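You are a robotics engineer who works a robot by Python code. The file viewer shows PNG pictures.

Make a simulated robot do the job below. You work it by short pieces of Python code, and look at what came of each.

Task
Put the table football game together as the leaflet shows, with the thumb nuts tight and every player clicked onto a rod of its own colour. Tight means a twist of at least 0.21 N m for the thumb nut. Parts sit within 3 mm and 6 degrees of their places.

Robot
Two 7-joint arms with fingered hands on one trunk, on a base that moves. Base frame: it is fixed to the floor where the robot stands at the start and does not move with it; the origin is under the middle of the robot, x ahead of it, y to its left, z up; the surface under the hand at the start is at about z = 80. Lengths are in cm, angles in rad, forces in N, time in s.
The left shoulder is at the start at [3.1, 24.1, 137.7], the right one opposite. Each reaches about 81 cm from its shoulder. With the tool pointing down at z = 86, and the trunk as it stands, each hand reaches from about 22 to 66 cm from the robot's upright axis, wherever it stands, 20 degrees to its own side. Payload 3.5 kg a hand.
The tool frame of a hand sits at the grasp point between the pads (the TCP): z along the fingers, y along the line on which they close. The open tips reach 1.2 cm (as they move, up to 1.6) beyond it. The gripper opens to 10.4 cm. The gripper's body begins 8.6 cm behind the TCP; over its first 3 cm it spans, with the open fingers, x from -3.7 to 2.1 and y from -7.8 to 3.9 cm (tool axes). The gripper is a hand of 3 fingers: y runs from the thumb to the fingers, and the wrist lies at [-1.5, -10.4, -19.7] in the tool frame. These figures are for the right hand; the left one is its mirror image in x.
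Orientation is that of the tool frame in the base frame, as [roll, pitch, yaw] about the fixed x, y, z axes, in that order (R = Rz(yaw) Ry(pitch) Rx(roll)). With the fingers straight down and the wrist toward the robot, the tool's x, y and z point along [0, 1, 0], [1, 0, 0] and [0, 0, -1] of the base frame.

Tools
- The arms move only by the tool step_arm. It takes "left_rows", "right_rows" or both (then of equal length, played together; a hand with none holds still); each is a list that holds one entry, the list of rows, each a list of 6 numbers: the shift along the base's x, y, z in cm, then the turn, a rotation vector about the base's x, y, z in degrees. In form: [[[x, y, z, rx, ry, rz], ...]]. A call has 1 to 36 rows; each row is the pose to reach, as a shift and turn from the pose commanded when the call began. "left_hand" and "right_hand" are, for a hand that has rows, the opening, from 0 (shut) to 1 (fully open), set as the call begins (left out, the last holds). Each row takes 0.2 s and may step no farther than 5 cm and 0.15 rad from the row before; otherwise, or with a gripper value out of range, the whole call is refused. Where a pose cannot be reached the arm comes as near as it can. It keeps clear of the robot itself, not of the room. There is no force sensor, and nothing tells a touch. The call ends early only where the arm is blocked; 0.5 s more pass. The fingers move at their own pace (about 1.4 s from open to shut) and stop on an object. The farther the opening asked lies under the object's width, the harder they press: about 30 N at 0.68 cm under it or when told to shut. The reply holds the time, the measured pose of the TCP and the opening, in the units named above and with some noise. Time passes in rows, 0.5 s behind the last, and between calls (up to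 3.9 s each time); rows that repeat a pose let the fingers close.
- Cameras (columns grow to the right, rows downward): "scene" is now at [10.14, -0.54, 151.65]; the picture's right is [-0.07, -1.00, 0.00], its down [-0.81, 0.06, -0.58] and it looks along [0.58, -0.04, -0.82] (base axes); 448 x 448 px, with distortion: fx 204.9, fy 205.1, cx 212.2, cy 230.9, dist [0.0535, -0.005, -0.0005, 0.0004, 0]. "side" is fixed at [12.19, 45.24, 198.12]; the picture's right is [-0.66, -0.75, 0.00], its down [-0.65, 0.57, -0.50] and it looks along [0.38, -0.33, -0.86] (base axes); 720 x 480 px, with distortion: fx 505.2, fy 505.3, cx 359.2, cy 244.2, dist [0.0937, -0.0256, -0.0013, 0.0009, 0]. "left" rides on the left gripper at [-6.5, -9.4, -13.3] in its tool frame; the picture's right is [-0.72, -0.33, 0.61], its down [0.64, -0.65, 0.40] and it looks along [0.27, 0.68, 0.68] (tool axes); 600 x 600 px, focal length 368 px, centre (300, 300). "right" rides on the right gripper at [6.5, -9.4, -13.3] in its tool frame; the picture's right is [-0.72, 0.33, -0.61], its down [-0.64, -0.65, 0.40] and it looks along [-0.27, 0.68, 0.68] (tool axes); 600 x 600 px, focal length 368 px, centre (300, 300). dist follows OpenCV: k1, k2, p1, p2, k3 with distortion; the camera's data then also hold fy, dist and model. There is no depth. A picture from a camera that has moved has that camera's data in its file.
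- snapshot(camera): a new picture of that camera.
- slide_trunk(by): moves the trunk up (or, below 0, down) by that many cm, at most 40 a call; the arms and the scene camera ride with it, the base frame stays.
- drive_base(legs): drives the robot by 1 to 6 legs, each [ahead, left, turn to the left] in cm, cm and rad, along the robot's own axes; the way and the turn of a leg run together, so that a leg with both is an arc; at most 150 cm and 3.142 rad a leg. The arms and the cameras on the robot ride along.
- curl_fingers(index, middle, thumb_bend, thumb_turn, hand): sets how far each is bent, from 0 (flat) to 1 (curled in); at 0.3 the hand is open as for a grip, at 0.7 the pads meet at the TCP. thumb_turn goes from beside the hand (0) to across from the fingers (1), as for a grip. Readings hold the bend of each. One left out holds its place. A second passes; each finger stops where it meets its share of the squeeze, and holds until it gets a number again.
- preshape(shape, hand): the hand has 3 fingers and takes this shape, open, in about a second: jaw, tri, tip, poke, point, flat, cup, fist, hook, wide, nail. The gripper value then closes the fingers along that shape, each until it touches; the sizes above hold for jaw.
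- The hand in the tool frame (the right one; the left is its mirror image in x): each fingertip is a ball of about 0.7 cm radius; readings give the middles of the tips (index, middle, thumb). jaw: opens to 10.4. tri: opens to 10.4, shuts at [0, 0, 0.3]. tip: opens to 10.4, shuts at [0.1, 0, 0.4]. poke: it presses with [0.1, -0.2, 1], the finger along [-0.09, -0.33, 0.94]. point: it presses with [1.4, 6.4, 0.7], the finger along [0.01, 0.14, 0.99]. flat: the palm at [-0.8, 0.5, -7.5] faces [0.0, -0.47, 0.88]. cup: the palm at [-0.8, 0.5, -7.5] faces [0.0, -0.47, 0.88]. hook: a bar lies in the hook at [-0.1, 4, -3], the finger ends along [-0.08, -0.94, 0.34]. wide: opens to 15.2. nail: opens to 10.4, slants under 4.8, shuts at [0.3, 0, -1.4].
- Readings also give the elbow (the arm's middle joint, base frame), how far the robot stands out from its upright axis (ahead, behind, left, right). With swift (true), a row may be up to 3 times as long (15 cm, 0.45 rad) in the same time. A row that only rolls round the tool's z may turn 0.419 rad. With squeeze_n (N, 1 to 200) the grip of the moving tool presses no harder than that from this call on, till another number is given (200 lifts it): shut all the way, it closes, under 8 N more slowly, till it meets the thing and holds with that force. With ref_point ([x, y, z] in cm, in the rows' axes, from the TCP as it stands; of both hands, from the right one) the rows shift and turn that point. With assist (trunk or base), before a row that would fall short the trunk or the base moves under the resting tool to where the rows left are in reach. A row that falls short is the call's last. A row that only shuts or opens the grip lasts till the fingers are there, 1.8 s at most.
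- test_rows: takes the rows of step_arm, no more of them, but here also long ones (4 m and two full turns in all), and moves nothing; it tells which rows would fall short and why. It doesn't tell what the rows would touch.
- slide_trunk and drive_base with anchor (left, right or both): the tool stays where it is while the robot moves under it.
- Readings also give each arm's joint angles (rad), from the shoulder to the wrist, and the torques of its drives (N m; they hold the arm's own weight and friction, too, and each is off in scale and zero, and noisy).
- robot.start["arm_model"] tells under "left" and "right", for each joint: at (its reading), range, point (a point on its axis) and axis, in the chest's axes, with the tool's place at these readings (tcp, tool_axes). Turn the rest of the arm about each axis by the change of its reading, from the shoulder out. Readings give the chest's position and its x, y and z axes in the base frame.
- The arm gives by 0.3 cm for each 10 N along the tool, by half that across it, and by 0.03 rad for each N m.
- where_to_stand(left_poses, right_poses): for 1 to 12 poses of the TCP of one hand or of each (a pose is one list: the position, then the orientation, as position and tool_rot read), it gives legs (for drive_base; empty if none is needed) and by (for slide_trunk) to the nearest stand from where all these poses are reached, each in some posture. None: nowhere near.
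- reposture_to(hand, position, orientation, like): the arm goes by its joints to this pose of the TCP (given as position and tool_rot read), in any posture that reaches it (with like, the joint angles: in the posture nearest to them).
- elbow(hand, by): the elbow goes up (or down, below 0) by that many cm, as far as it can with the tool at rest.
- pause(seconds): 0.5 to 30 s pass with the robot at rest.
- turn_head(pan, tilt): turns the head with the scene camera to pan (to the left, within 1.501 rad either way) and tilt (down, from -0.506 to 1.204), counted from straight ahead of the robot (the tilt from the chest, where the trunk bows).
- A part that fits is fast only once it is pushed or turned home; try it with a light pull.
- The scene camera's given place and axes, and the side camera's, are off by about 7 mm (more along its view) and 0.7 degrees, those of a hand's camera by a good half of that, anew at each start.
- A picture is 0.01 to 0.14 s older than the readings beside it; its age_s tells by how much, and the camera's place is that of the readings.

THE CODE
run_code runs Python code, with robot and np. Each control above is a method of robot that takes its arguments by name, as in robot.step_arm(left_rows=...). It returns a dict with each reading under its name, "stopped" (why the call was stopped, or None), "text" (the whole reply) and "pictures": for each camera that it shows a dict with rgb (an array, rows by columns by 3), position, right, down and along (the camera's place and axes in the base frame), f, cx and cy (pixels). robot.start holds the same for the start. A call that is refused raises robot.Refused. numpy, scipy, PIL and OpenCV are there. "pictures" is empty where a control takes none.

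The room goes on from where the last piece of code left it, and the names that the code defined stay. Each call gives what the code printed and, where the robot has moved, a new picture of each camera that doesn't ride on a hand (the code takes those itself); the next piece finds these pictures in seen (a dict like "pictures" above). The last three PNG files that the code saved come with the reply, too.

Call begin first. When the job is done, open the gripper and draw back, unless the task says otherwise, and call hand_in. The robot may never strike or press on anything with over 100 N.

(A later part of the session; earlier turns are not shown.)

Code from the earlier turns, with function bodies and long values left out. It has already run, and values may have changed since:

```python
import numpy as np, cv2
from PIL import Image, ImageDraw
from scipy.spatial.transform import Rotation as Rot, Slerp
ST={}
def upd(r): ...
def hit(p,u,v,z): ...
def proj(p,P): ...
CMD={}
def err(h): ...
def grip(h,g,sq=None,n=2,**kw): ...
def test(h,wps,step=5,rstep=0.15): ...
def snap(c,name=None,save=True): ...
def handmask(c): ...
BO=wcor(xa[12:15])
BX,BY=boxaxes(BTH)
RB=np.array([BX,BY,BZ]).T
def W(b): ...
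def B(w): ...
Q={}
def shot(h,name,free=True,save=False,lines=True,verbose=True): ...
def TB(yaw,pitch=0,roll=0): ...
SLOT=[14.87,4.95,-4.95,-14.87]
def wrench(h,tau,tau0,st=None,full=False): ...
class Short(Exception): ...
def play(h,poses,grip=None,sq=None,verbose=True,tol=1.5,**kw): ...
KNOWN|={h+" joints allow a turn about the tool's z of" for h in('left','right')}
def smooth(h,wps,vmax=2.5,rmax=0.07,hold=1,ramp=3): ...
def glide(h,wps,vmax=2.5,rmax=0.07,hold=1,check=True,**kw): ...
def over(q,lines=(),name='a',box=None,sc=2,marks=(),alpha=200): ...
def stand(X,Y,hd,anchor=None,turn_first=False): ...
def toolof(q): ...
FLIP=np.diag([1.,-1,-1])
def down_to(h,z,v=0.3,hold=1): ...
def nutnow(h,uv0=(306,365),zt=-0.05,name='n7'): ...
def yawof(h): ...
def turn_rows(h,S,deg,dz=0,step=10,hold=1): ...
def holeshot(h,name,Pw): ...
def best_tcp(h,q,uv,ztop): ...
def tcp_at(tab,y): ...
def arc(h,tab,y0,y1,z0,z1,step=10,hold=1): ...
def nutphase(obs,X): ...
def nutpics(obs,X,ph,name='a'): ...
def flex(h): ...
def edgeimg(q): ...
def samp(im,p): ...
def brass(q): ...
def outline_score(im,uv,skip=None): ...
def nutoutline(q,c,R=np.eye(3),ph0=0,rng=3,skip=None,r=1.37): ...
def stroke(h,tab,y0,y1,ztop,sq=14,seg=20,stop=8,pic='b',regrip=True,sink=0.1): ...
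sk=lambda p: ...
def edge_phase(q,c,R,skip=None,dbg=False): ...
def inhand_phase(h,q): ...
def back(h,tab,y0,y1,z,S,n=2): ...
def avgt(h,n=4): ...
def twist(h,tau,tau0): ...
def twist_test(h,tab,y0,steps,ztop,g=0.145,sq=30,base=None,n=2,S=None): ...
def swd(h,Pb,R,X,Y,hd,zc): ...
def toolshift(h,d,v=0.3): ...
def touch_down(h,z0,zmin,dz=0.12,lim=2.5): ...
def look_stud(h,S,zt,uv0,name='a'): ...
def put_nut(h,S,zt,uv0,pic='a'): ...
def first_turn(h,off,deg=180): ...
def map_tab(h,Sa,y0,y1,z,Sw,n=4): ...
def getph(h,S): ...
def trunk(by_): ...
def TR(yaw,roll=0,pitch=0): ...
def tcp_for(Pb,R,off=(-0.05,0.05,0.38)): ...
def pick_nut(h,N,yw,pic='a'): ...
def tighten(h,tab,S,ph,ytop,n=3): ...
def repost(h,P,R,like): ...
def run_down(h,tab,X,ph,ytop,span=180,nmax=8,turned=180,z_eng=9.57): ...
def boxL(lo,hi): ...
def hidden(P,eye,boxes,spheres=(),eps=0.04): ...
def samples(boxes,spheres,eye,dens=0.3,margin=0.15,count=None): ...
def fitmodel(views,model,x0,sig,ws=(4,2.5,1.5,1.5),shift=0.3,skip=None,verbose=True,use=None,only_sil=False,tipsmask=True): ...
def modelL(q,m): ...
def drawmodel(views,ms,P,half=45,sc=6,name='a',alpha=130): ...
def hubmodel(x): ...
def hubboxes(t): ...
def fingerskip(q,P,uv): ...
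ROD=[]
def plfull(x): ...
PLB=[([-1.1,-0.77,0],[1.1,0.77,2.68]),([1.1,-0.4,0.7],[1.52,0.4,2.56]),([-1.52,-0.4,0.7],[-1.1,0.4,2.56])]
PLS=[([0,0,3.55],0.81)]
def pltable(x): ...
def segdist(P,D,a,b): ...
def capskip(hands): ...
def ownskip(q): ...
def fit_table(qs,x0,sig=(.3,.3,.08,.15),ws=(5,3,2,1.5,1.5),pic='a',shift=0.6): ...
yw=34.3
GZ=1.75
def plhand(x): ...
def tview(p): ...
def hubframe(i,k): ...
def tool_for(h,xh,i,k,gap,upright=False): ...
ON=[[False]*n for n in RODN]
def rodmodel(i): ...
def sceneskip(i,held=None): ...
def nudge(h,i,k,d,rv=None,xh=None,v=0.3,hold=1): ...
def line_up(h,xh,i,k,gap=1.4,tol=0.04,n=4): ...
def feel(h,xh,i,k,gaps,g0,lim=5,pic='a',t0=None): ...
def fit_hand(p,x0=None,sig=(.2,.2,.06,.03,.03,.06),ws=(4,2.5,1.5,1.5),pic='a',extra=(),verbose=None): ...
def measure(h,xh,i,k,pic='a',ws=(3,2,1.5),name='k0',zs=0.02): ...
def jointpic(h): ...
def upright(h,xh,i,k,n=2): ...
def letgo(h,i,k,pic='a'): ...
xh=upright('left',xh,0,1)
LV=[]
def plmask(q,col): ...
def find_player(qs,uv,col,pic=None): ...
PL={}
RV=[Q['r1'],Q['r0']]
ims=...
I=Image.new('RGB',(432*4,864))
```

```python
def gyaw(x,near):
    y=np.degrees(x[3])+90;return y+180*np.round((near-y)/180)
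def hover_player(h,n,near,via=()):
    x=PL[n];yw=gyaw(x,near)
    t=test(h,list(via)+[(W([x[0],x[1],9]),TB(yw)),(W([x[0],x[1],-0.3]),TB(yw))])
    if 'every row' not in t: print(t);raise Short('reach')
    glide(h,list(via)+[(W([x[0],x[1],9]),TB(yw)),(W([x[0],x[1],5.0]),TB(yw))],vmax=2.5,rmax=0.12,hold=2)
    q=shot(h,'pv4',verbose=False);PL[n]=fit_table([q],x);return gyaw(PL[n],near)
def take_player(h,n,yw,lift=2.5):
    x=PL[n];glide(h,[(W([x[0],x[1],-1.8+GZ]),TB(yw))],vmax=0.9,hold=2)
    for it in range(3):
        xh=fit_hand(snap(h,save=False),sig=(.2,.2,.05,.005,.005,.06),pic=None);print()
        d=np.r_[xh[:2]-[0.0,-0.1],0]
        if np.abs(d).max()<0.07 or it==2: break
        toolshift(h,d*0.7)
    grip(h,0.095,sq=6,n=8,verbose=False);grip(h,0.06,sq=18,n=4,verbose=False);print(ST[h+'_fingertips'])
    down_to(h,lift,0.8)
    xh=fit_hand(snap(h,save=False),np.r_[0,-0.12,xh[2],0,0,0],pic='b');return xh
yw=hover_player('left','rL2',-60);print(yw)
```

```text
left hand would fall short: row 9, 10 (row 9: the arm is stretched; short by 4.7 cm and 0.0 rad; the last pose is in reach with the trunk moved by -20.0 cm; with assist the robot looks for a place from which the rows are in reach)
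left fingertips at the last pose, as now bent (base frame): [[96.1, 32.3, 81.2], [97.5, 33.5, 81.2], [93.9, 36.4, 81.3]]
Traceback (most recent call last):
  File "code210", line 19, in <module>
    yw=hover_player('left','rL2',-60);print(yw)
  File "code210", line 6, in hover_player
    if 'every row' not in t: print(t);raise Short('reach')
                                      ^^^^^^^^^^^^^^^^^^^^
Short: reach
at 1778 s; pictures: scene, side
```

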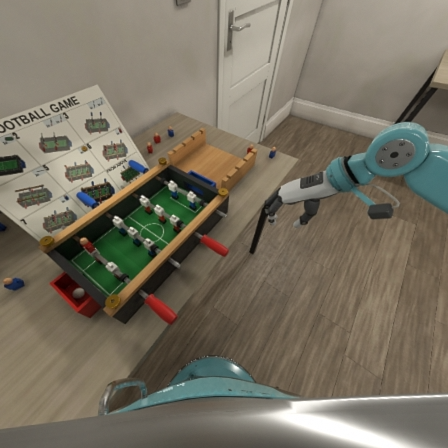

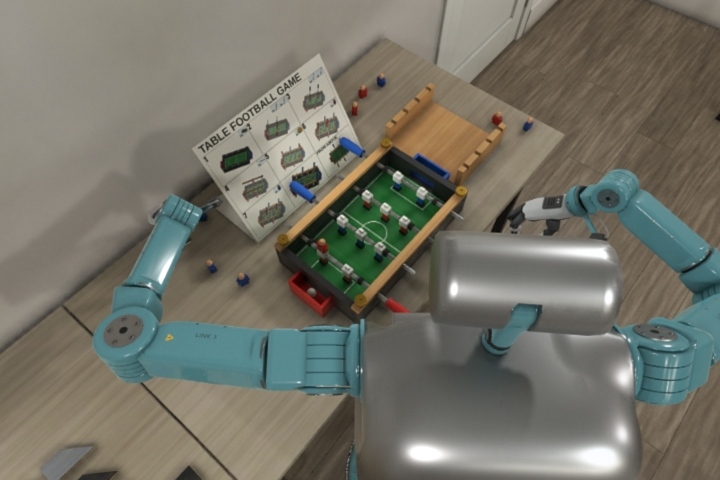

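```python
def grasp_pose(h,x,yw,roll,dz=0):
    R=TR(yw,roll if h=='left' else -roll);return W([x[0],x[1],-1.8+1.4+dz])-R@np.array([0,-0.1,0.35]),R
def nominal_xh(h,roll):
    R=TR(0,roll if h=='left' else -roll);Rp=TB(0)@FLIP;c=np.array([0,-0.1,0.35])+R.T@np.array([0,0,-1.4])
    return np.r_[c,Rot.from_matrix(R.T@Rp@FLIP).as_rotvec()]
def hover_player(h,n,near,roll=0,via=()):
    x=PL[n];yw=gyaw(x,near);wp=lambda dz:grasp_pose(h,x,yw,roll,dz)
    t=test(h,list(via)+[wp(9),wp(-0.3)])
    if 'every row' not in t: print(t);raise Short('reach')
    glide(h,list(via)+[wp(9),wp(5)],vmax=2.5,rmax=0.12,hold=2)
    q=shot(h,'pv4',verbose=False);PL[n]=fit_table([q],x);return gyaw(PL[n],near)
def take_player(h,n,yw,roll=0,lift=3):
    x=PL[n];glide(h,[grasp_pose(h,x,yw,roll)],vmax=0.9,hold=2);x0=nominal_xh(h,roll);R=CMD[h][1]
    for it in range(3):
        # the player stands on the table: its height and uprightness are known, its place and facing are fitted
        p=snap(h,save=False);t=tview(p);ax=R.T@np.array([0,0,1.]);ex=R.T@TB(yw)[:,0];ey=np.array([0,1.,0]);dz=err(h)[0][2]*0.5
        def m(v): return Rot.from_rotvec(ax*v[3]).as_matrix()@plhand(x0)[0],x0[:3]+ex*v[0]+ey*v[1]+ax*(v[2]-dz),PLB,PLS
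        v,sd,sh=fitmodel([t],m,np.zeros(4),(.2,.2,.05,.06),ws=(4,2.5,1.5,1.5),shift=0.15,skip=capskip([(np.zeros(3),np.eye(3),ST[h+'_fingertips'])]),verbose=False)
        print('off',v[:3].round(2),np.degrees(v[3]).round(1));d=ex*v[0]+ey*v[1]
        if np.abs(d).max()<0.07 or it==2: break
        toolshift(h,d*0.7)
    grip(h,0.095,sq=6,n=8,verbose=False);grip(h,0.06,sq=18,n=4,verbose=False);print(ST[h+'_fingertips'])
    down_to(h,lift,0.8)
    return fit_hand(snap(h,save=False),x0+np.r_[ax*(v[2]-dz),0,0,0],pic='b')
print(nominal_xh('left',0),nominal_xh('left',20),nominal_xh('right',20))
yw=hover_player('left','rL2',-60,20);print(yw)
```

```text
[ 0.   -0.1   1.75  0.    0.    0.  ] [-0.479 -0.1    1.666  0.    -0.349 -0.   ] [ 0.479 -0.1    1.666 -0.     0.349 -0.   ]
left B [38.59 32.93  4.83] err [ 0.17  0.03 -0.09] [-0.   0.3  0.1] w 2.95 q [ 0.67  1.13 -0.5   0.98  1.27 -0.72 -0.64] t 1782.6
n [102] med 0.46 shifts [0.2 0.1]
player [38.58 33.01 -1.95] yaw 32.0 [0.06 0.03 0.05 0.01]
-57.98760538404372
at 1783 s; pictures: scene, side, a.png
```

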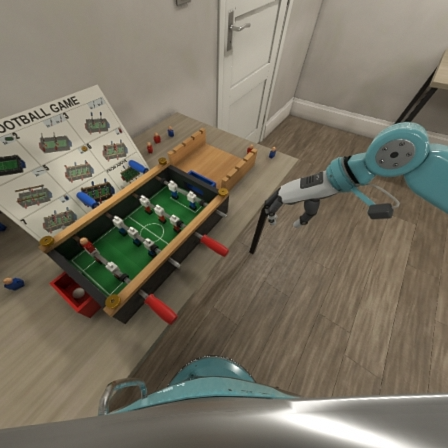

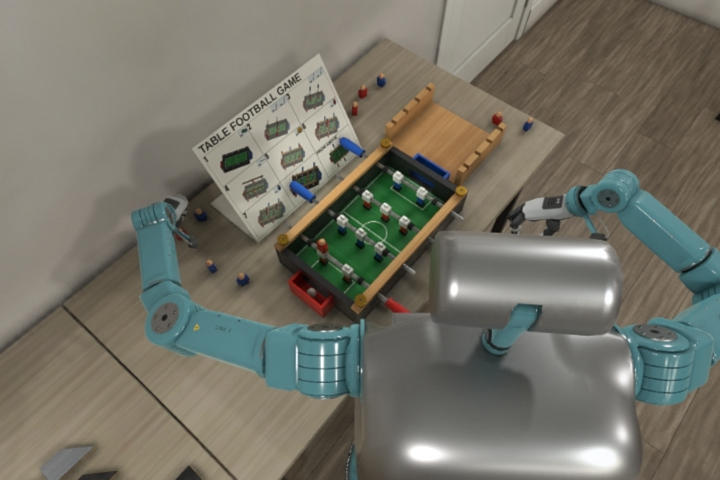

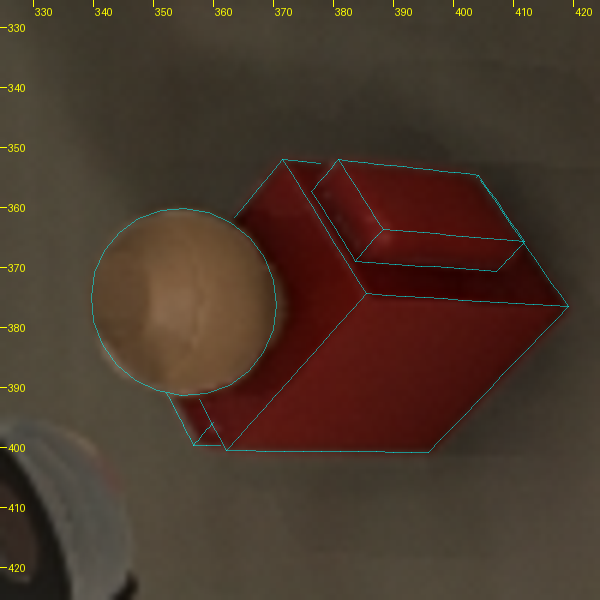

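```python
xh=take_player('left','rL2',yw,20)
```

```text
left B [38.49 32.6   0.05] err [-0.04 -0.26  0.13] [0.  0.2 0.2] w 2.95 q [ 0.68  1.02 -0.5   0.82  1.28 -0.64 -0.75] t 1784.7
off [-0.05 -0.19 -0.07] 0.0
off [-0.12 -0.1  -0.07] 0.3
off [ 0.04  0.15 -0.04] 0.5
[[-0.87, 1.04, 0.37], [0.9, 1.28, 0.33], [0.07, -1.42, 0.21]]
in hand [-0.3  -0.02  1.72] [  0.3 -16.2   1.6]
at 1792 s; pictures: scene, side, b.png
```

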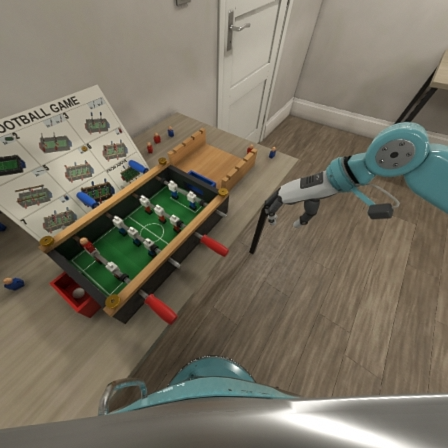

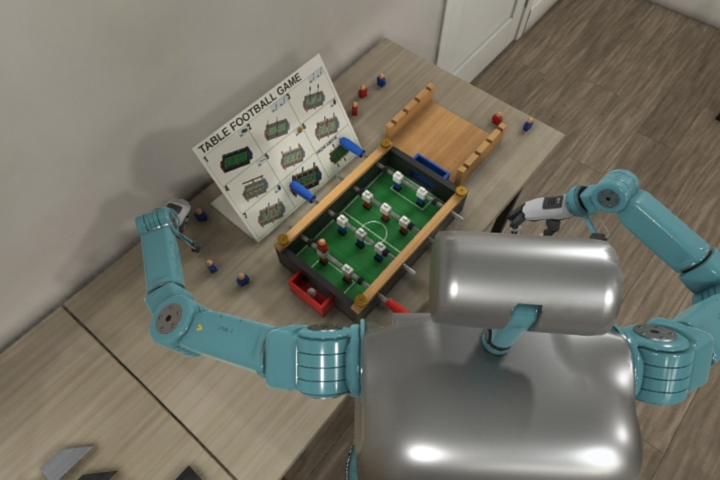

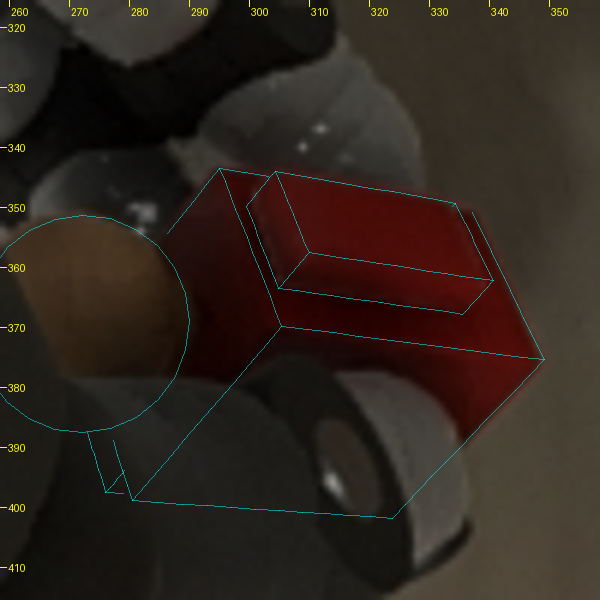

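```python
def set_down(h,xy,yw,roll,xh,zc=9,col='r'):
    Pg,Rg=grasp_pose(h,xy,yw,roll)
    glide(h,[(CMD[h][0]*[1,1,0]+[0,0,BO[2]+zc],CMD[h][1]),(Pg+[0,0,zc],Rg),(Pg+[0,0,0.6],Rg)],vmax=2.2,rmax=0.1,hold=1)
    t0=avgt(h,2)[0]
    for dz in (0.3,0.1,-0.08):
        play(h,smooth(h,[(Pg+[0,0,dz],Rg)],0.15,0.05,1),verbose=False);f=wrench(h,ST[h+'_joint torques'],t0)[2];print(dz,round(f,1),err(h)[0][2].round(2))
    grip(h,0.3,n=6,verbose=False)
    play(h,smooth(h,[(Pg+[0,0,5.5],Rg)],0.9,0.05,2),verbose=False)
    q=shot(h,'pv5',verbose=False);return fit_table([q],np.array([xy[0],xy[1],-1.8,np.radians(yw-90)]))
PL['rL2']=set_down('left',(12,44),-40,20,xh)
```

```text
left B [12.11 43.88  0.67] err [0.11 0.03 0.15] [ 0.2  0.1 -0.1] w 1.16 q [ 0.69  1.81 -1.63  2.21 -0.15 -0.79  1.63] t 1798.1
0.3 -2.3 0.05
0.1 -1.2 0.1
-0.08 -0.6 0.08
n [101] med 0.44 shifts [0.3 0.2]
player [12.24 44.04 -1.98] yaw -134.7 [0.05 0.03 0.05 0.01]
at 1807 s; pictures: scene, side, a.png
```

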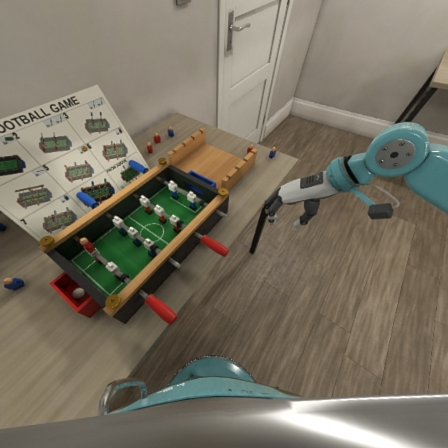

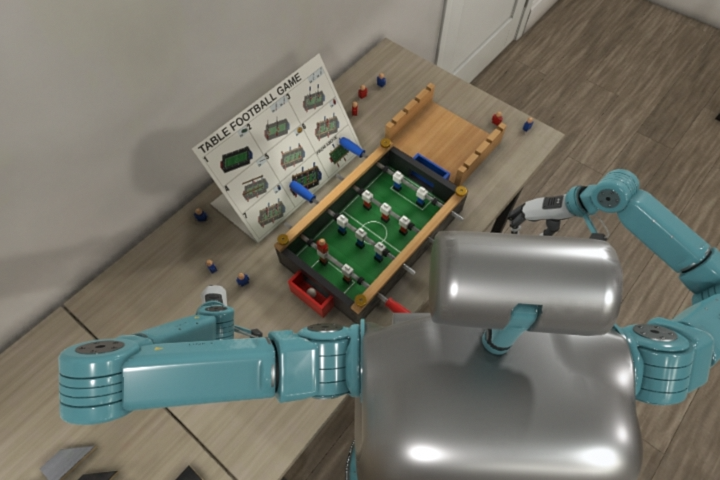

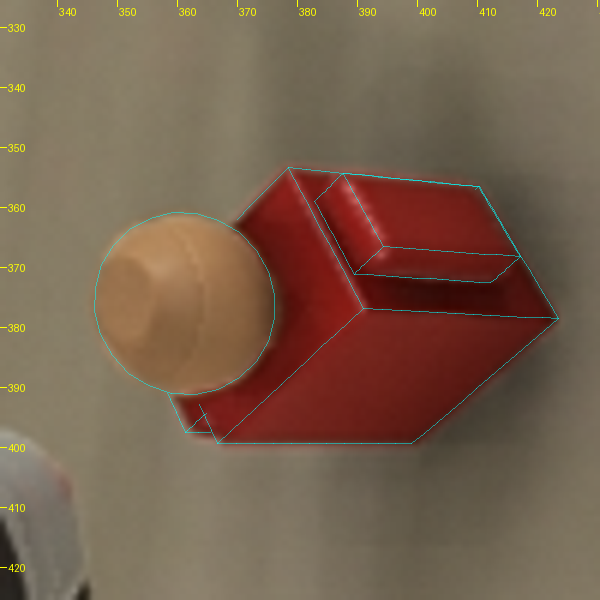

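```python
yw=hover_player('left','bL3',-60,20,via=[(W([24,40,13]),TR(-51,20))]);print(yw)
print(B(Q['pv4']['position']))
```

```text
NOTE ['left hand out of reach, approached as far as the arm can: row 2 (row 2: joint 1 at its end (1 is at the shoulder); short by 0.6 cm and 0.0 rad)']
STOPPED None err [0.033 0.001 2.585] [0.019 0.026 0.053] q [-1.168, 2.428, -0.052, 0.955, 0.567, 0.173, 1.726]
Traceback (most recent call last):
  File "code214", line 1, in <module>
    yw=hover_player('left','bL3',-60,20,via=[(W([24,40,13]),TR(-51,20))]);print(yw)
  File "code211", line 10, in hover_player
    glide(h,list(via)+[wp(9),wp(5)],vmax=2.5,rmax=0.12,hold=2)
    ~~~~~^^^^^^^^^^^^^^^^^^^^^^^^^^^^^^^^^^^^^^^^^^^^^^^^^^^^^
  File "code55", line 20, in glide
    return play(h,smooth(h,wps[-1:],vmax,rmax,hold),**kw)
  File "code40", line 17, in play
    print('STOPPED',r['stopped'],'err',*e,'q',ST[h+'_joint angles']); sync(h); raise Short(h)
                                                                               ^^^^^^^^^^^^^^
Short: left
at 1813 s; pictures: scene, side
```

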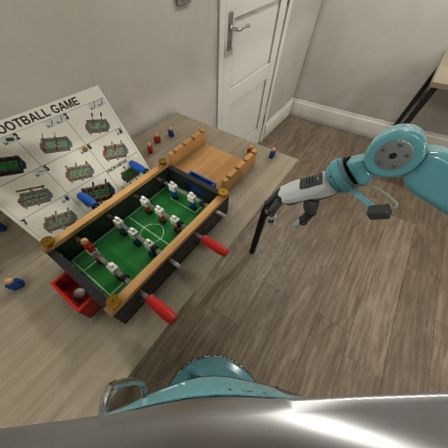

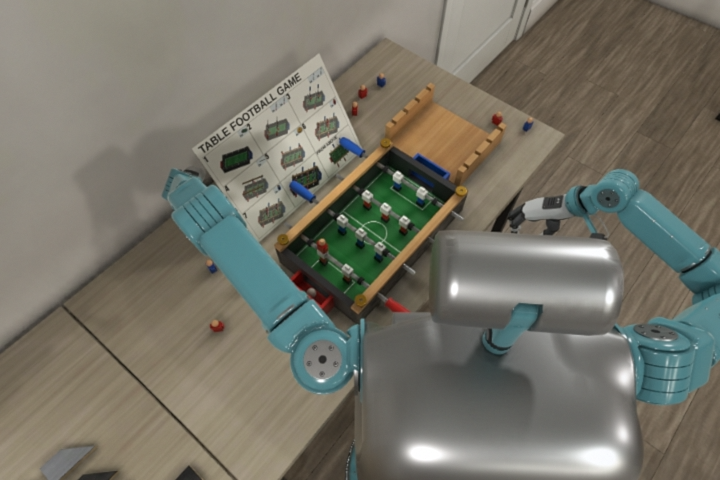

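```python
print(B(ST['left_position']),B(ST['left_elbow']))
wp=[(W([36,29,11]),CMD['left'][1]),(W([27,36,13]),CMD['left'][1])]
print(test('left',wp)[:200])
glide('left',wp,vmax=2)
r=upd(robot.elbow(hand='left',by=-14));print(B(ST['left_elbow']),ST['left_joint angles'],err('left'),[l for l in r['text'].split('\n') if l.split(':')[0] not in KNOWN])
```

```text
[39.192 25.565  7.514] [ 6.827 36.117 43.304]
every row is in reach
left fingertips at the last pose, as now bent (base frame): [[84.5, 34.0, 94.2], [85.8, 35.2, 94.9], [81.7, 37.7, 94.6]]
left B [26.95 35.87 13.16] err [-0.05 -0.13  0.16] [0. 0. 0.] w 3.09 q [-0.22  2.18 -0.54  1.83  0.31 -0.2   1.56] t 1816.8
[-0.944 61.222 40.204] [1.29, 1.728, -1.449, 1.834, 1.03, -0.707, 0.279] (array([ 0.015, -0.099, -0.036]), array([0., 0., 0.])) []
at 1820 s; pictures: scene, side
```

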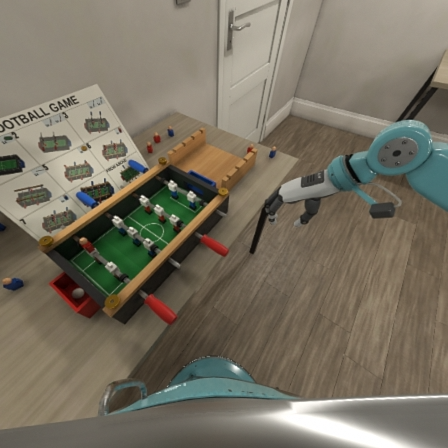

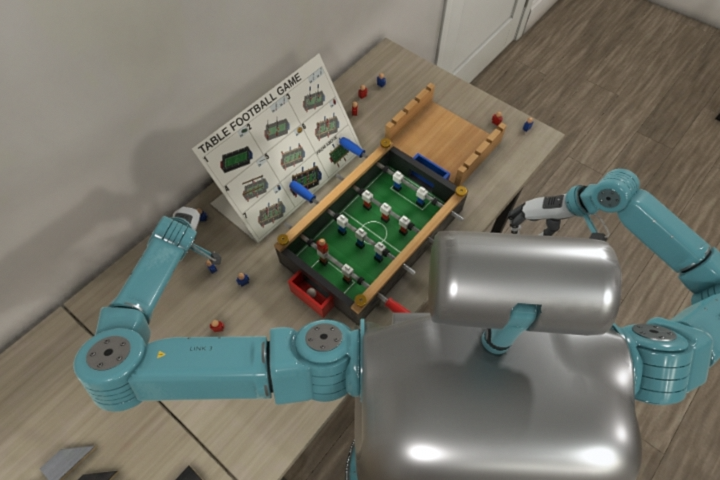

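```python
r=upd(robot.elbow(hand='left',by=-6));print(B(ST['left_elbow']),ST['left_joint angles'])
yw=hover_player('left','bL3',-60,20);print(yw)
print(B(Q['pv4']['position']),B(ST['left_elbow']))
```

```text
[-2.354 61.837 33.934] [2.344, 1.805, -2.299, 1.841, 0.997, -0.904, 0.11]
left B [39.13 25.55  4.97] err [-0.03 -0.02  0.05] [-0.1  0.   0. ] w 3.09 q [ 1.58  1.06 -2.01  0.92  1.53 -0.42 -0.07] t 1825.7
n [107] med 0.42 shifts [0.2 0.1]
player [39.2  25.78 -1.95] yaw 40.1 [0.06 0.03 0.05 0.01]
-49.915216829720606
[24.425 26.157 15.352] [ 6.974 43.807 35.904]
at 1826 s; pictures: scene, side, a.png
```

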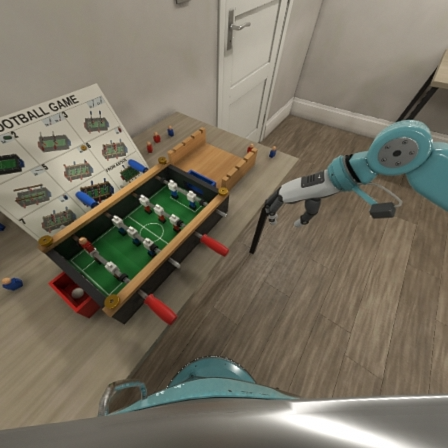

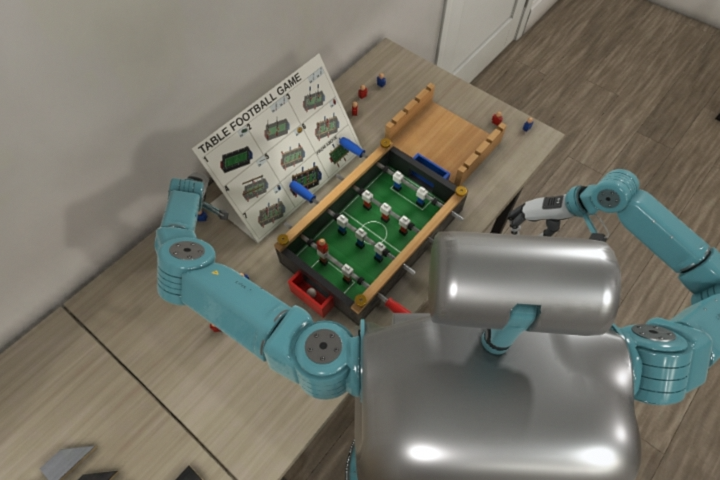

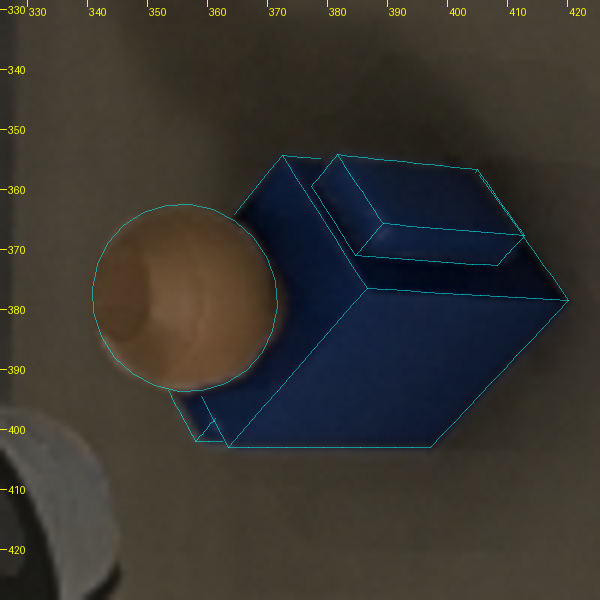

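```python
xh=take_player('left','bL3',yw,20)
PL['bL3']=set_down('left',(24,47),-40,20,xh,zc=8)
```

```text
left B [39.07 25.45 -0.04] err [-0.11 -0.18  0.04] [-0.   0.1 -0. ] w 3.09 q [ 1.4   0.96 -1.94  0.74  1.65 -0.34 -0.16] t 1827.8
off [-0.08 -0.08  0.01] 0.6
off [ 0.04  0.08 -0.02] 0.5
off [ 0.07 -0.04 -0.  ] 0.8
[[-0.79, 1.13, 0.33], [0.94, 1.31, 0.44], [0.03, -1.36, 0.25]]
in hand [-0.33 -0.    1.72] [  1.  -17.5  -1.5]
left B [23.98 46.93  0.56] err [-0.02  0.08  0.04] [-0. -0.  0.] w 1.12 q [ 1.92  1.89 -2.38  1.76  0.53 -0.5   0.66] t 1841.4
0.3 3.2 0.1
0.1 -2.1 0.06
-0.08 7.1 0.13
n [102] med 0.42 shifts [0.1 0. ]
player [24.2  46.97 -1.89] yaw -132.0 [0.05 0.03 0.05 0.01]
at 1851 s; pictures: scene, side, b.png, a.png
```

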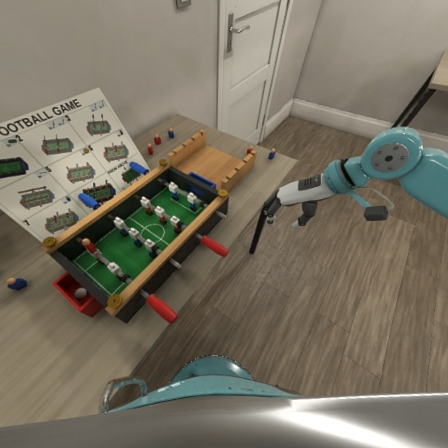

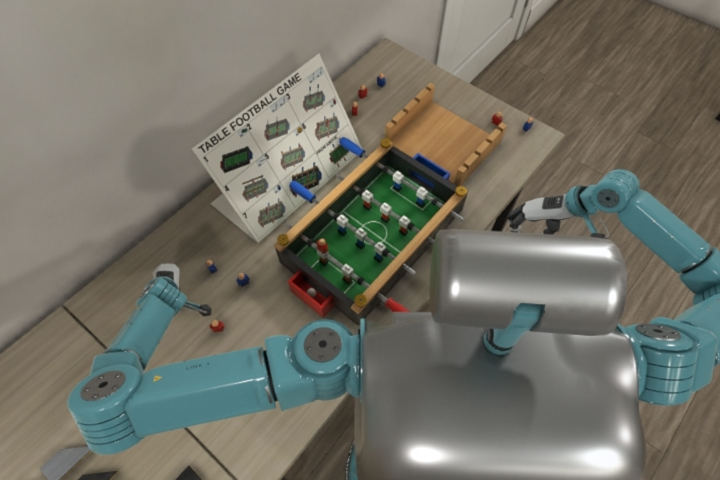

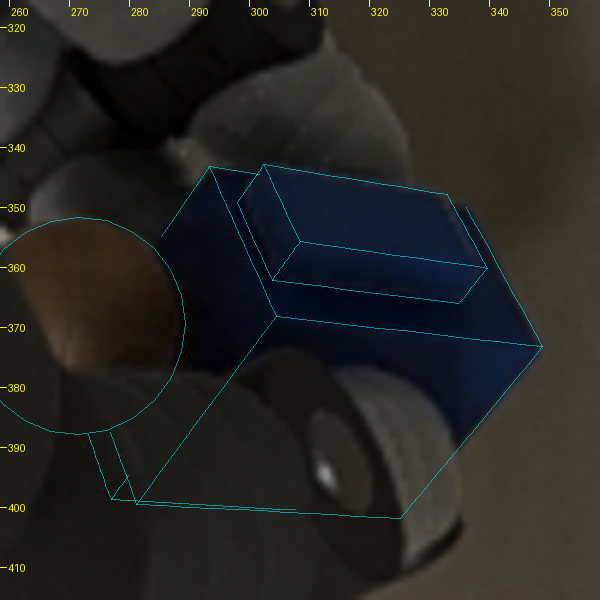

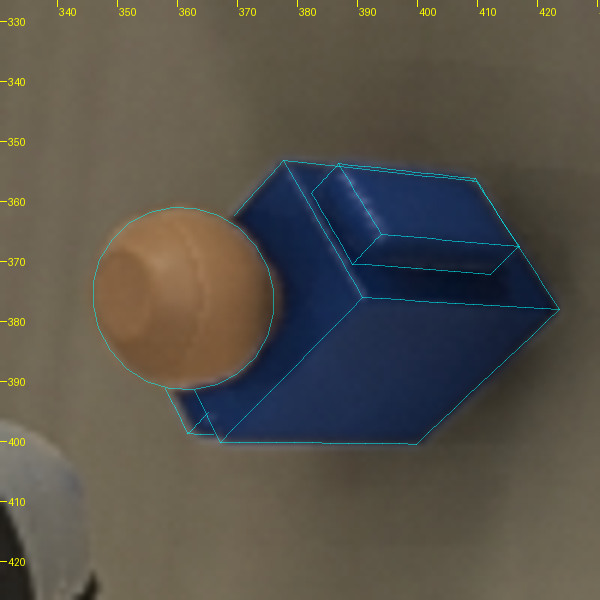

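```python
yw=hover_player('left','bL2',-100,0,via=[(W([25,42,10]),TB(-70))]);print(yw)
xh=take_player('left','bL2',yw,0)
PL['bL2']=set_down('left',(25,36.5),-30,0,xh,zc=3)
```

```text
left B [25.27 34.08  5.03] err [-0.06 -0.12  0.08] [-0.2 -0.   0.1] w 2.97 q [ 1.34  1.31 -1.73  0.91  2.54 -1.11 -1.71] t 1855.8
n [78] med 0.38 shifts [0. 0.]
player [25.33 34.26 -1.91] yaw -12.1 [0.04 0.05 0.06 0.01]
-102.07252851220136
left B [25.38 34.06 -0.01] err [ 0.07 -0.1   0.04] [-0.2  0.1 -0.2] w 2.97 q [ 1.11  1.2  -1.59  0.74  2.6  -1.1  -1.82] t 1857.9
off [ 0.01 -0.07 -0.02] 0.8
[[-0.89, 1.2, 0.4], [0.92, 1.23, 0.43], [-0.02, -1.32, 0.33]]
in hand [ 0.01 -0.14  1.74] [ 2.4  0.  -2.2]
left B [25.22 36.36  0.52] err [ 0.13 -0.09 -0.03] [0.1 0.  0. ] w 0.97 q [ 1.01  1.56 -1.58  1.6   0.84 -0.36  0.99] t 1868.0
0.3 -0.7 0.01
0.1 -3.5 0.09
-0.08 -2.1 0.12
n [82] med 0.39 shifts [0. 0.]
player [25.   36.57 -1.84] yaw -119.8 [0.05 0.03 0.06 0.01]
at 1877 s; pictures: scene, side, b.png, a.png
```

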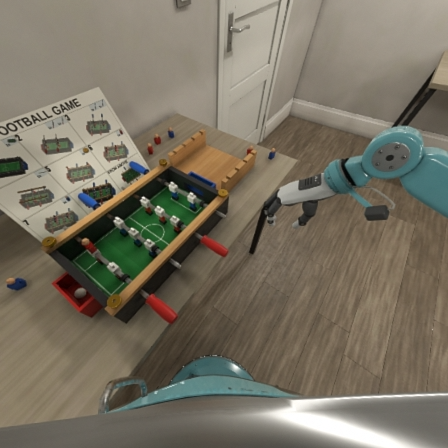

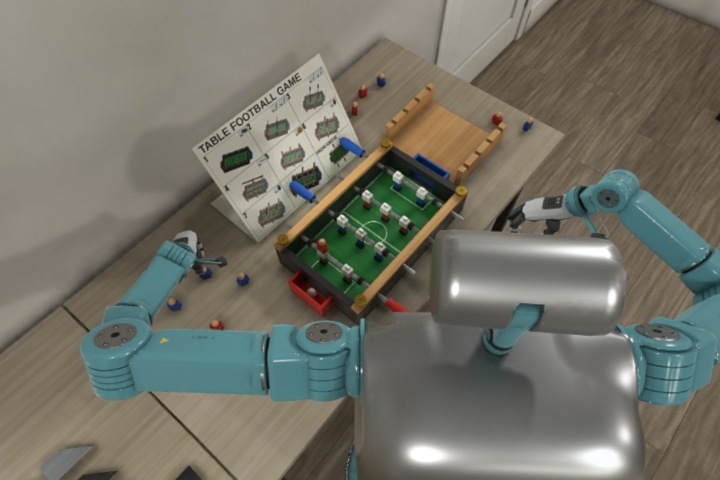

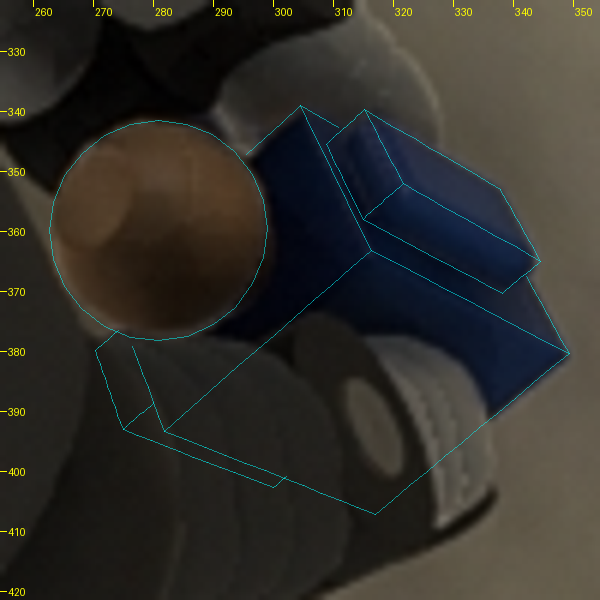

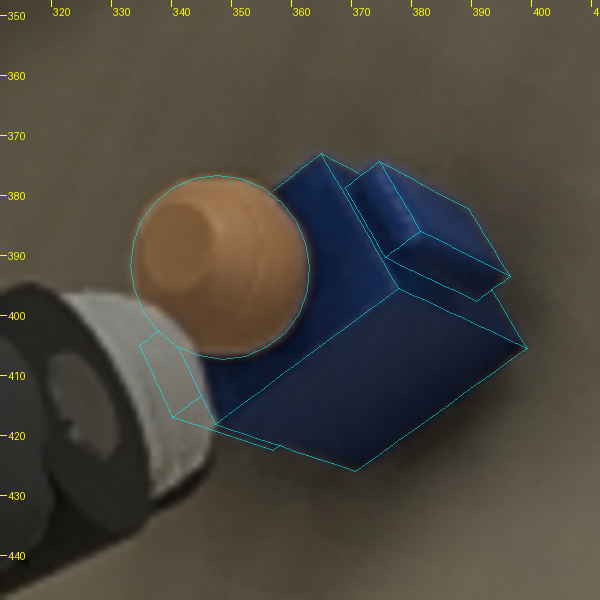

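```python
down_to('left',10,2)
glide('left',[(W([12,26,15]),TB(-60))],vmax=3,rmax=0.1)
trunk(7)
stand(-46,19,-22)
print(ST['left_joint angles'],B(ST['left_elbow']))
yw=hover_player('left','rL2',-45);print(yw)
xh=take_player('left','rL2',yw)
```

```text
left B [11.96 26.1  15.  ] err [-0.04  0.1   0.  ] [ 0.2 -0.   0. ] w 3.0 q [ 1.18  1.73 -1.31  2.18  1.23 -0.72  0.44] t 1880.6
chest [14.33, 18.73, 129.32] None L [12.  26.1 22.1] R [-32.5 -17.2  19.8]
base [-45.9  18.9 -21.9] None 1884.8 [] L [ 6.8 42.5 22. ] R [-11.9 -16.6  19.9]
[0.709, 1.695, -0.908, 2.122, 1.239, -0.689, 0.456] [-20.931  67.499  49.574]
left B [12.35 43.99  4.82] err [ 0.03  0.01 -0.13] [0.1 0.1 0.2] w 3.0 q [ 0.56  1.26 -0.98  1.48  1.6  -0.48 -0.42] t 1888.7
n [77] med 0.4 shifts [0.1 0.1]
player [12.28 44.06 -2.02] yaw -133.9 [0.05 0.03 0.06 0.01]
-43.930561332826244
left B [12.25 43.78  0.  ] err [-0.1  -0.21  0.05] [-0.   0.2 -0.1] w 3.0 q [ 0.52  1.14 -0.98  1.33  1.65 -0.43 -0.55] t 1890.8
off [ 0.04 -0.16 -0.04] 1.1
off [-0.   -0.   -0.06] 1.7
[[-0.84, 1.34, 0.35], [0.9, 1.25, 0.41], [-0.13, -1.27, 0.24]]
in hand [0.04 0.01 1.83] [ 0.7  1.2 -2. ]
at 1897 s; pictures: scene, side, a.png, b.png
```

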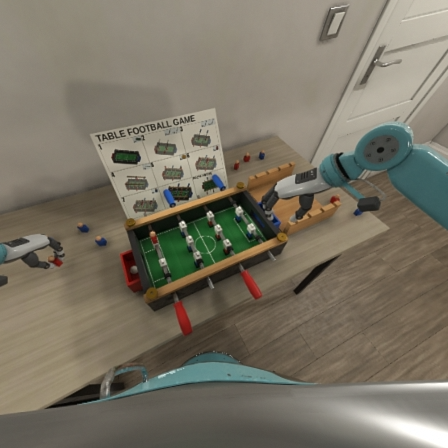

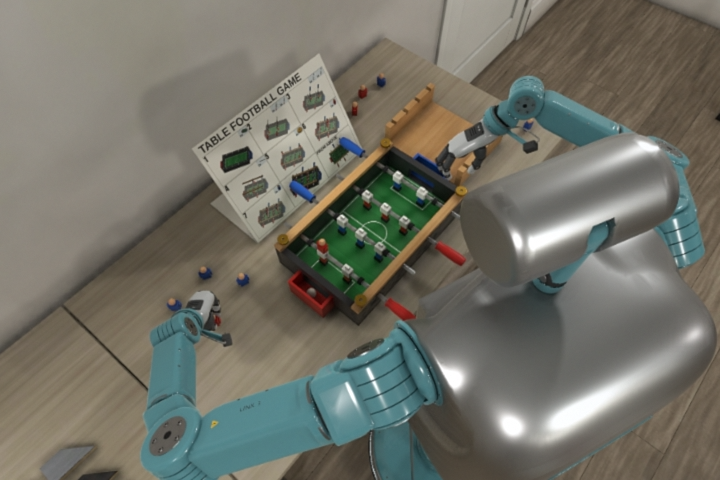

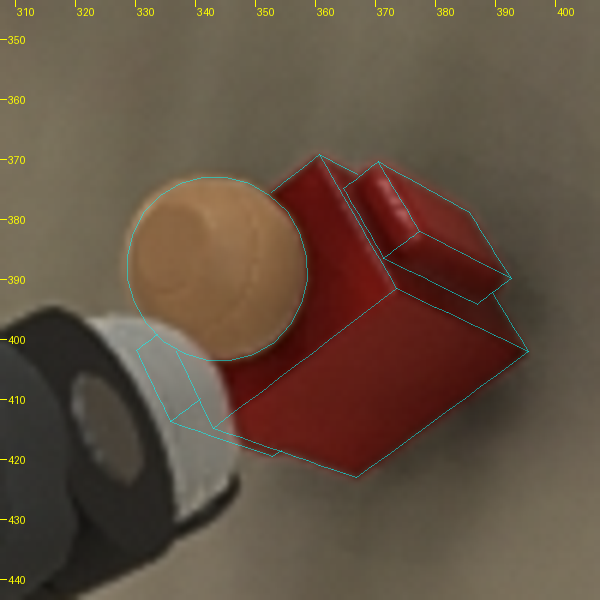

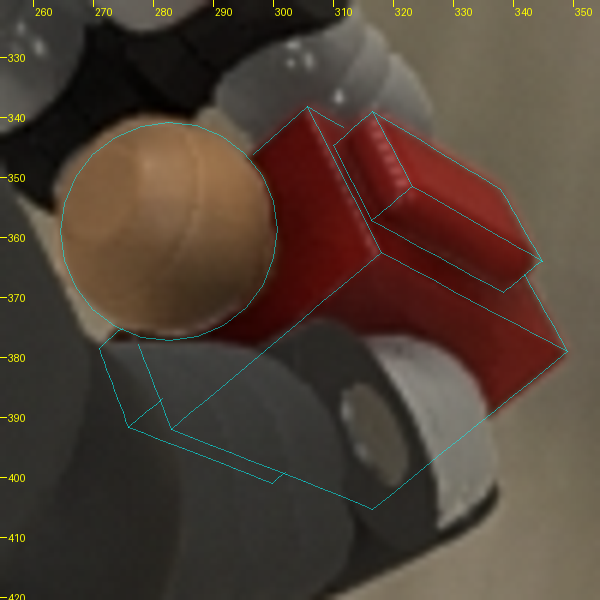

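```python
def measure(h,xh,i,k,pic='a',ws=(3,2,1.5),name='k0',zs=0.02,fit=True):
    q=shot(h,name,verbose=False);P,R=toolof(q)
    if fit:
        x0=xh.copy();x0[2]=ZH[h];xh=fit_hand(q['raw'],x0,sig=(.1,.1,.025,.03,.03,.04),ws=(2.5,2,1.5,1.5),pic=None)
    Rh,c=plhand(xh)[:2];Rp,cp=R@Rh,P+R@c
    x0=ROD[i].copy();x0[1]=SLOT[i]*0.5+x0[1]*0.5;x0[2]=5.6
    x,sd,sh=fitmodel([q],rodmodel(i),x0,[.15,.1,zs,.06,.01],ws=ws,shift=0.2,skip=sceneskip(i,(Rp,cp)),verbose=False);ROD[i]=x
    Rr,o=hubframe(i,k);d=Rr.T@(cp-o);ray=Rr.T@(cp-q['position']);ray/=ray[2];gp=d[2]-(d[:2]@ray[:2])/(ray[:2]@ray[:2])
    Rq=Rp@np.diag([-1.,-1,1]) if h=='right' else Rp
    rv=Rot.from_matrix(Rr.T@Rq).as_rotvec();MS.update(gap=gp,tilt=Rot.from_matrix(RB.T@Rq).as_rotvec()[0])
    print('rod',x[:2].round(2),'spin %.1f'%np.degrees(x[3]),'| off',d.round(2),'gap0 %.2f'%gp,'deg',np.degrees(rv).round(1))
    im=drawmodel([q],[rodmodel(i)(x),(Rp,cp,PLB,PLS)],o+[0,0,1.5],half=62,sc=5 if pic is None else 7,name=pic,alpha=90)
    return xh,d,rv,im
ZH={};MS={}
def bring(h,xh,i,k,via):
    ZH[h]=xh[2];down_to(h,15.5,2.5)
    P,R=tool_for(h,xh,i,k,2.6);Pv=P.copy();Pv[2]=BO[2]+15.5
    glide(h,via+[(Pv,R),(P,R)],vmax=3,rmax=0.12,hold=2)
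    xh,d,rv,im=measure(h,xh,i,k,ws=(4,3,2,1.5));return xh,d
xh,d=bring('left',xh,0,0,[(W([2,30,15.5]),TB(-70))])
```

```text
left B [-3.84 14.76 11.02] err [ 0.16 -0.    0.04] [-0.2  0.   0.1] w 1.17 q [ 0.85  0.79 -1.13  1.92  1.2  -1.   -0.28] t 1903.9
in hand [ 0.04 -0.01  1.83] [ 1.2  0.4 -2.2] rod [-0.02 14.95] spin 2.6 | off [ 0.06 -0.01  2.57] gap0 2.62 deg [0.  0.7 0.3]
at 1904 s; pictures: scene, side, a.png
```

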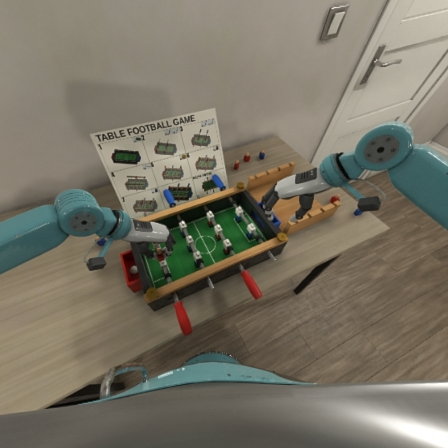

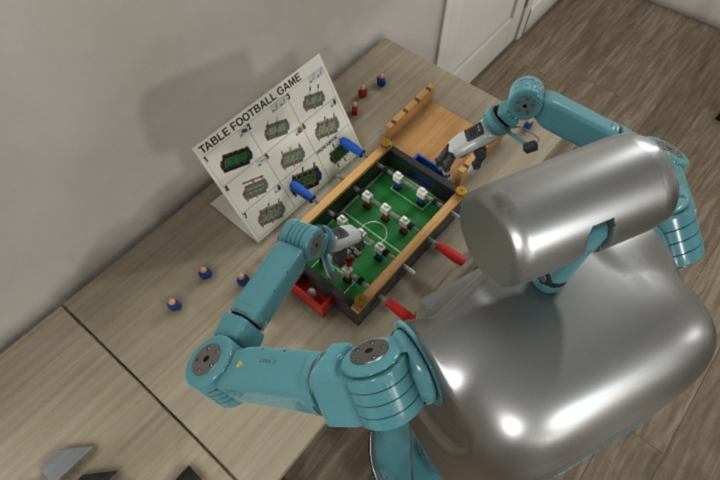

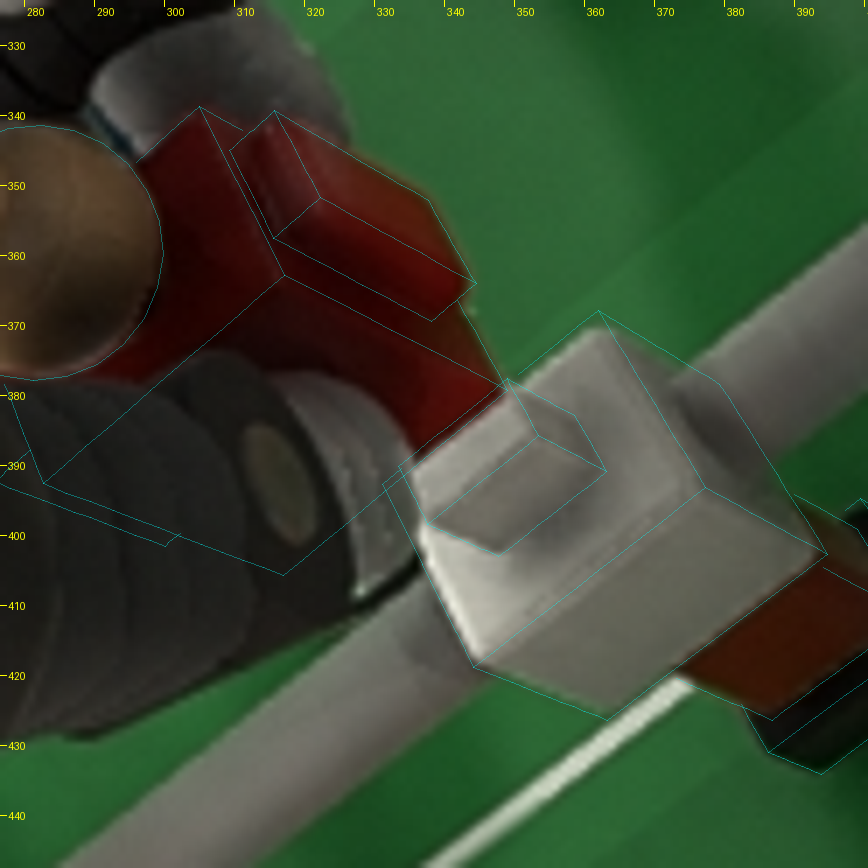

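```python
def line_up(h,xh,i,k,d,gap=1.32,tol=0.045,n=4,aim=(0.02,0.0)):
    rv=None
    for it in range(n):
        e=np.array([*aim,gap])-d
        if it and np.abs(e[:2]).max()<tol and abs(e[2])<0.12: break
        nudge(h,i,k,e*(1 if it==0 else 0.65),-rv*0.7 if rv is not None and np.abs(rv).max()>0.02 else None,xh,v=0.4,hold=2)
        xh,d,rv,im=measure(h,xh,i,k,pic=None)
    return xh,d
def enter(h,xh,i,k,d,**kw):
    xh,d=line_up(h,xh,i,k,d,**kw)
    xh,d,g,t0=feel(h,xh,i,k,[1.1,0.92,0.74,0.5,0.25],d[2],lim=3.5)
    ok=g<0.3 and d[2]<0.5;print('ENTERED' if ok else 'BLOCKED');return xh,d,g,t0,ok
xh,d,g,t0,ok=enter('left',xh,0,0,d)
```

```text
in hand [ 0.03 -0.02  1.83] [ 1.3  0.3 -2.2] rod [-0.02 14.94] spin 2.5 | off [ 0.02 -0.02  1.32] gap0 1.35 deg [0.3 0.9 0.2]
cmd gap 1.1 F [ 0.4 -1.1 -0.5] in hand [ 0.03 -0.02  1.83] [ 1.4  0.1 -2.3] rod [-0.01 14.94] spin 2.6 | off [ 0.03 -0.02  1.12] gap0 1.16 deg [0.3 1.1 0.3]
cmd gap 0.92 F [ 0.1 -0.4 -0.1] in hand [ 0.03 -0.02  1.83] [ 1.4  0.1 -2.2] rod [-0.01 14.94] spin 2.5 | off [ 0.02 -0.03  0.94] gap0 0.99 deg [0.3 1.1 0.2]
cmd gap 0.74 F [ 0.2 -0.6 -0.6] in hand [ 0.03 -0.02  1.83] [ 1.4  0.2 -2.4] rod [-0.01 14.93] spin 2.5 | off [ 0.03 -0.04  0.79] gap0 0.86 deg [0.4 1.  0.4]
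cmd gap 0.5 F [-0.3 -0.4  0. ] in hand [ 0.06 -0.    1.83] [ 2.   1.6 -2.5] rod [-0.1  14.97] spin 2.6 | off [ 0.08 -0.07  0.51] gap0 0.64 deg [ 1.  -0.4  0.5]
cmd gap 0.25 F [-0.3  0.2  0.7] in hand [ 0.05 -0.    1.83] [ 1.9  1.5 -2.8] rod [-0.11 14.97] spin 3.0 | off [ 0.09 -0.08  0.27] gap0 0.41 deg [ 0.3 -0.3  0.8]
ENTERED
at 1912 s; pictures: scene, side, a.png
```

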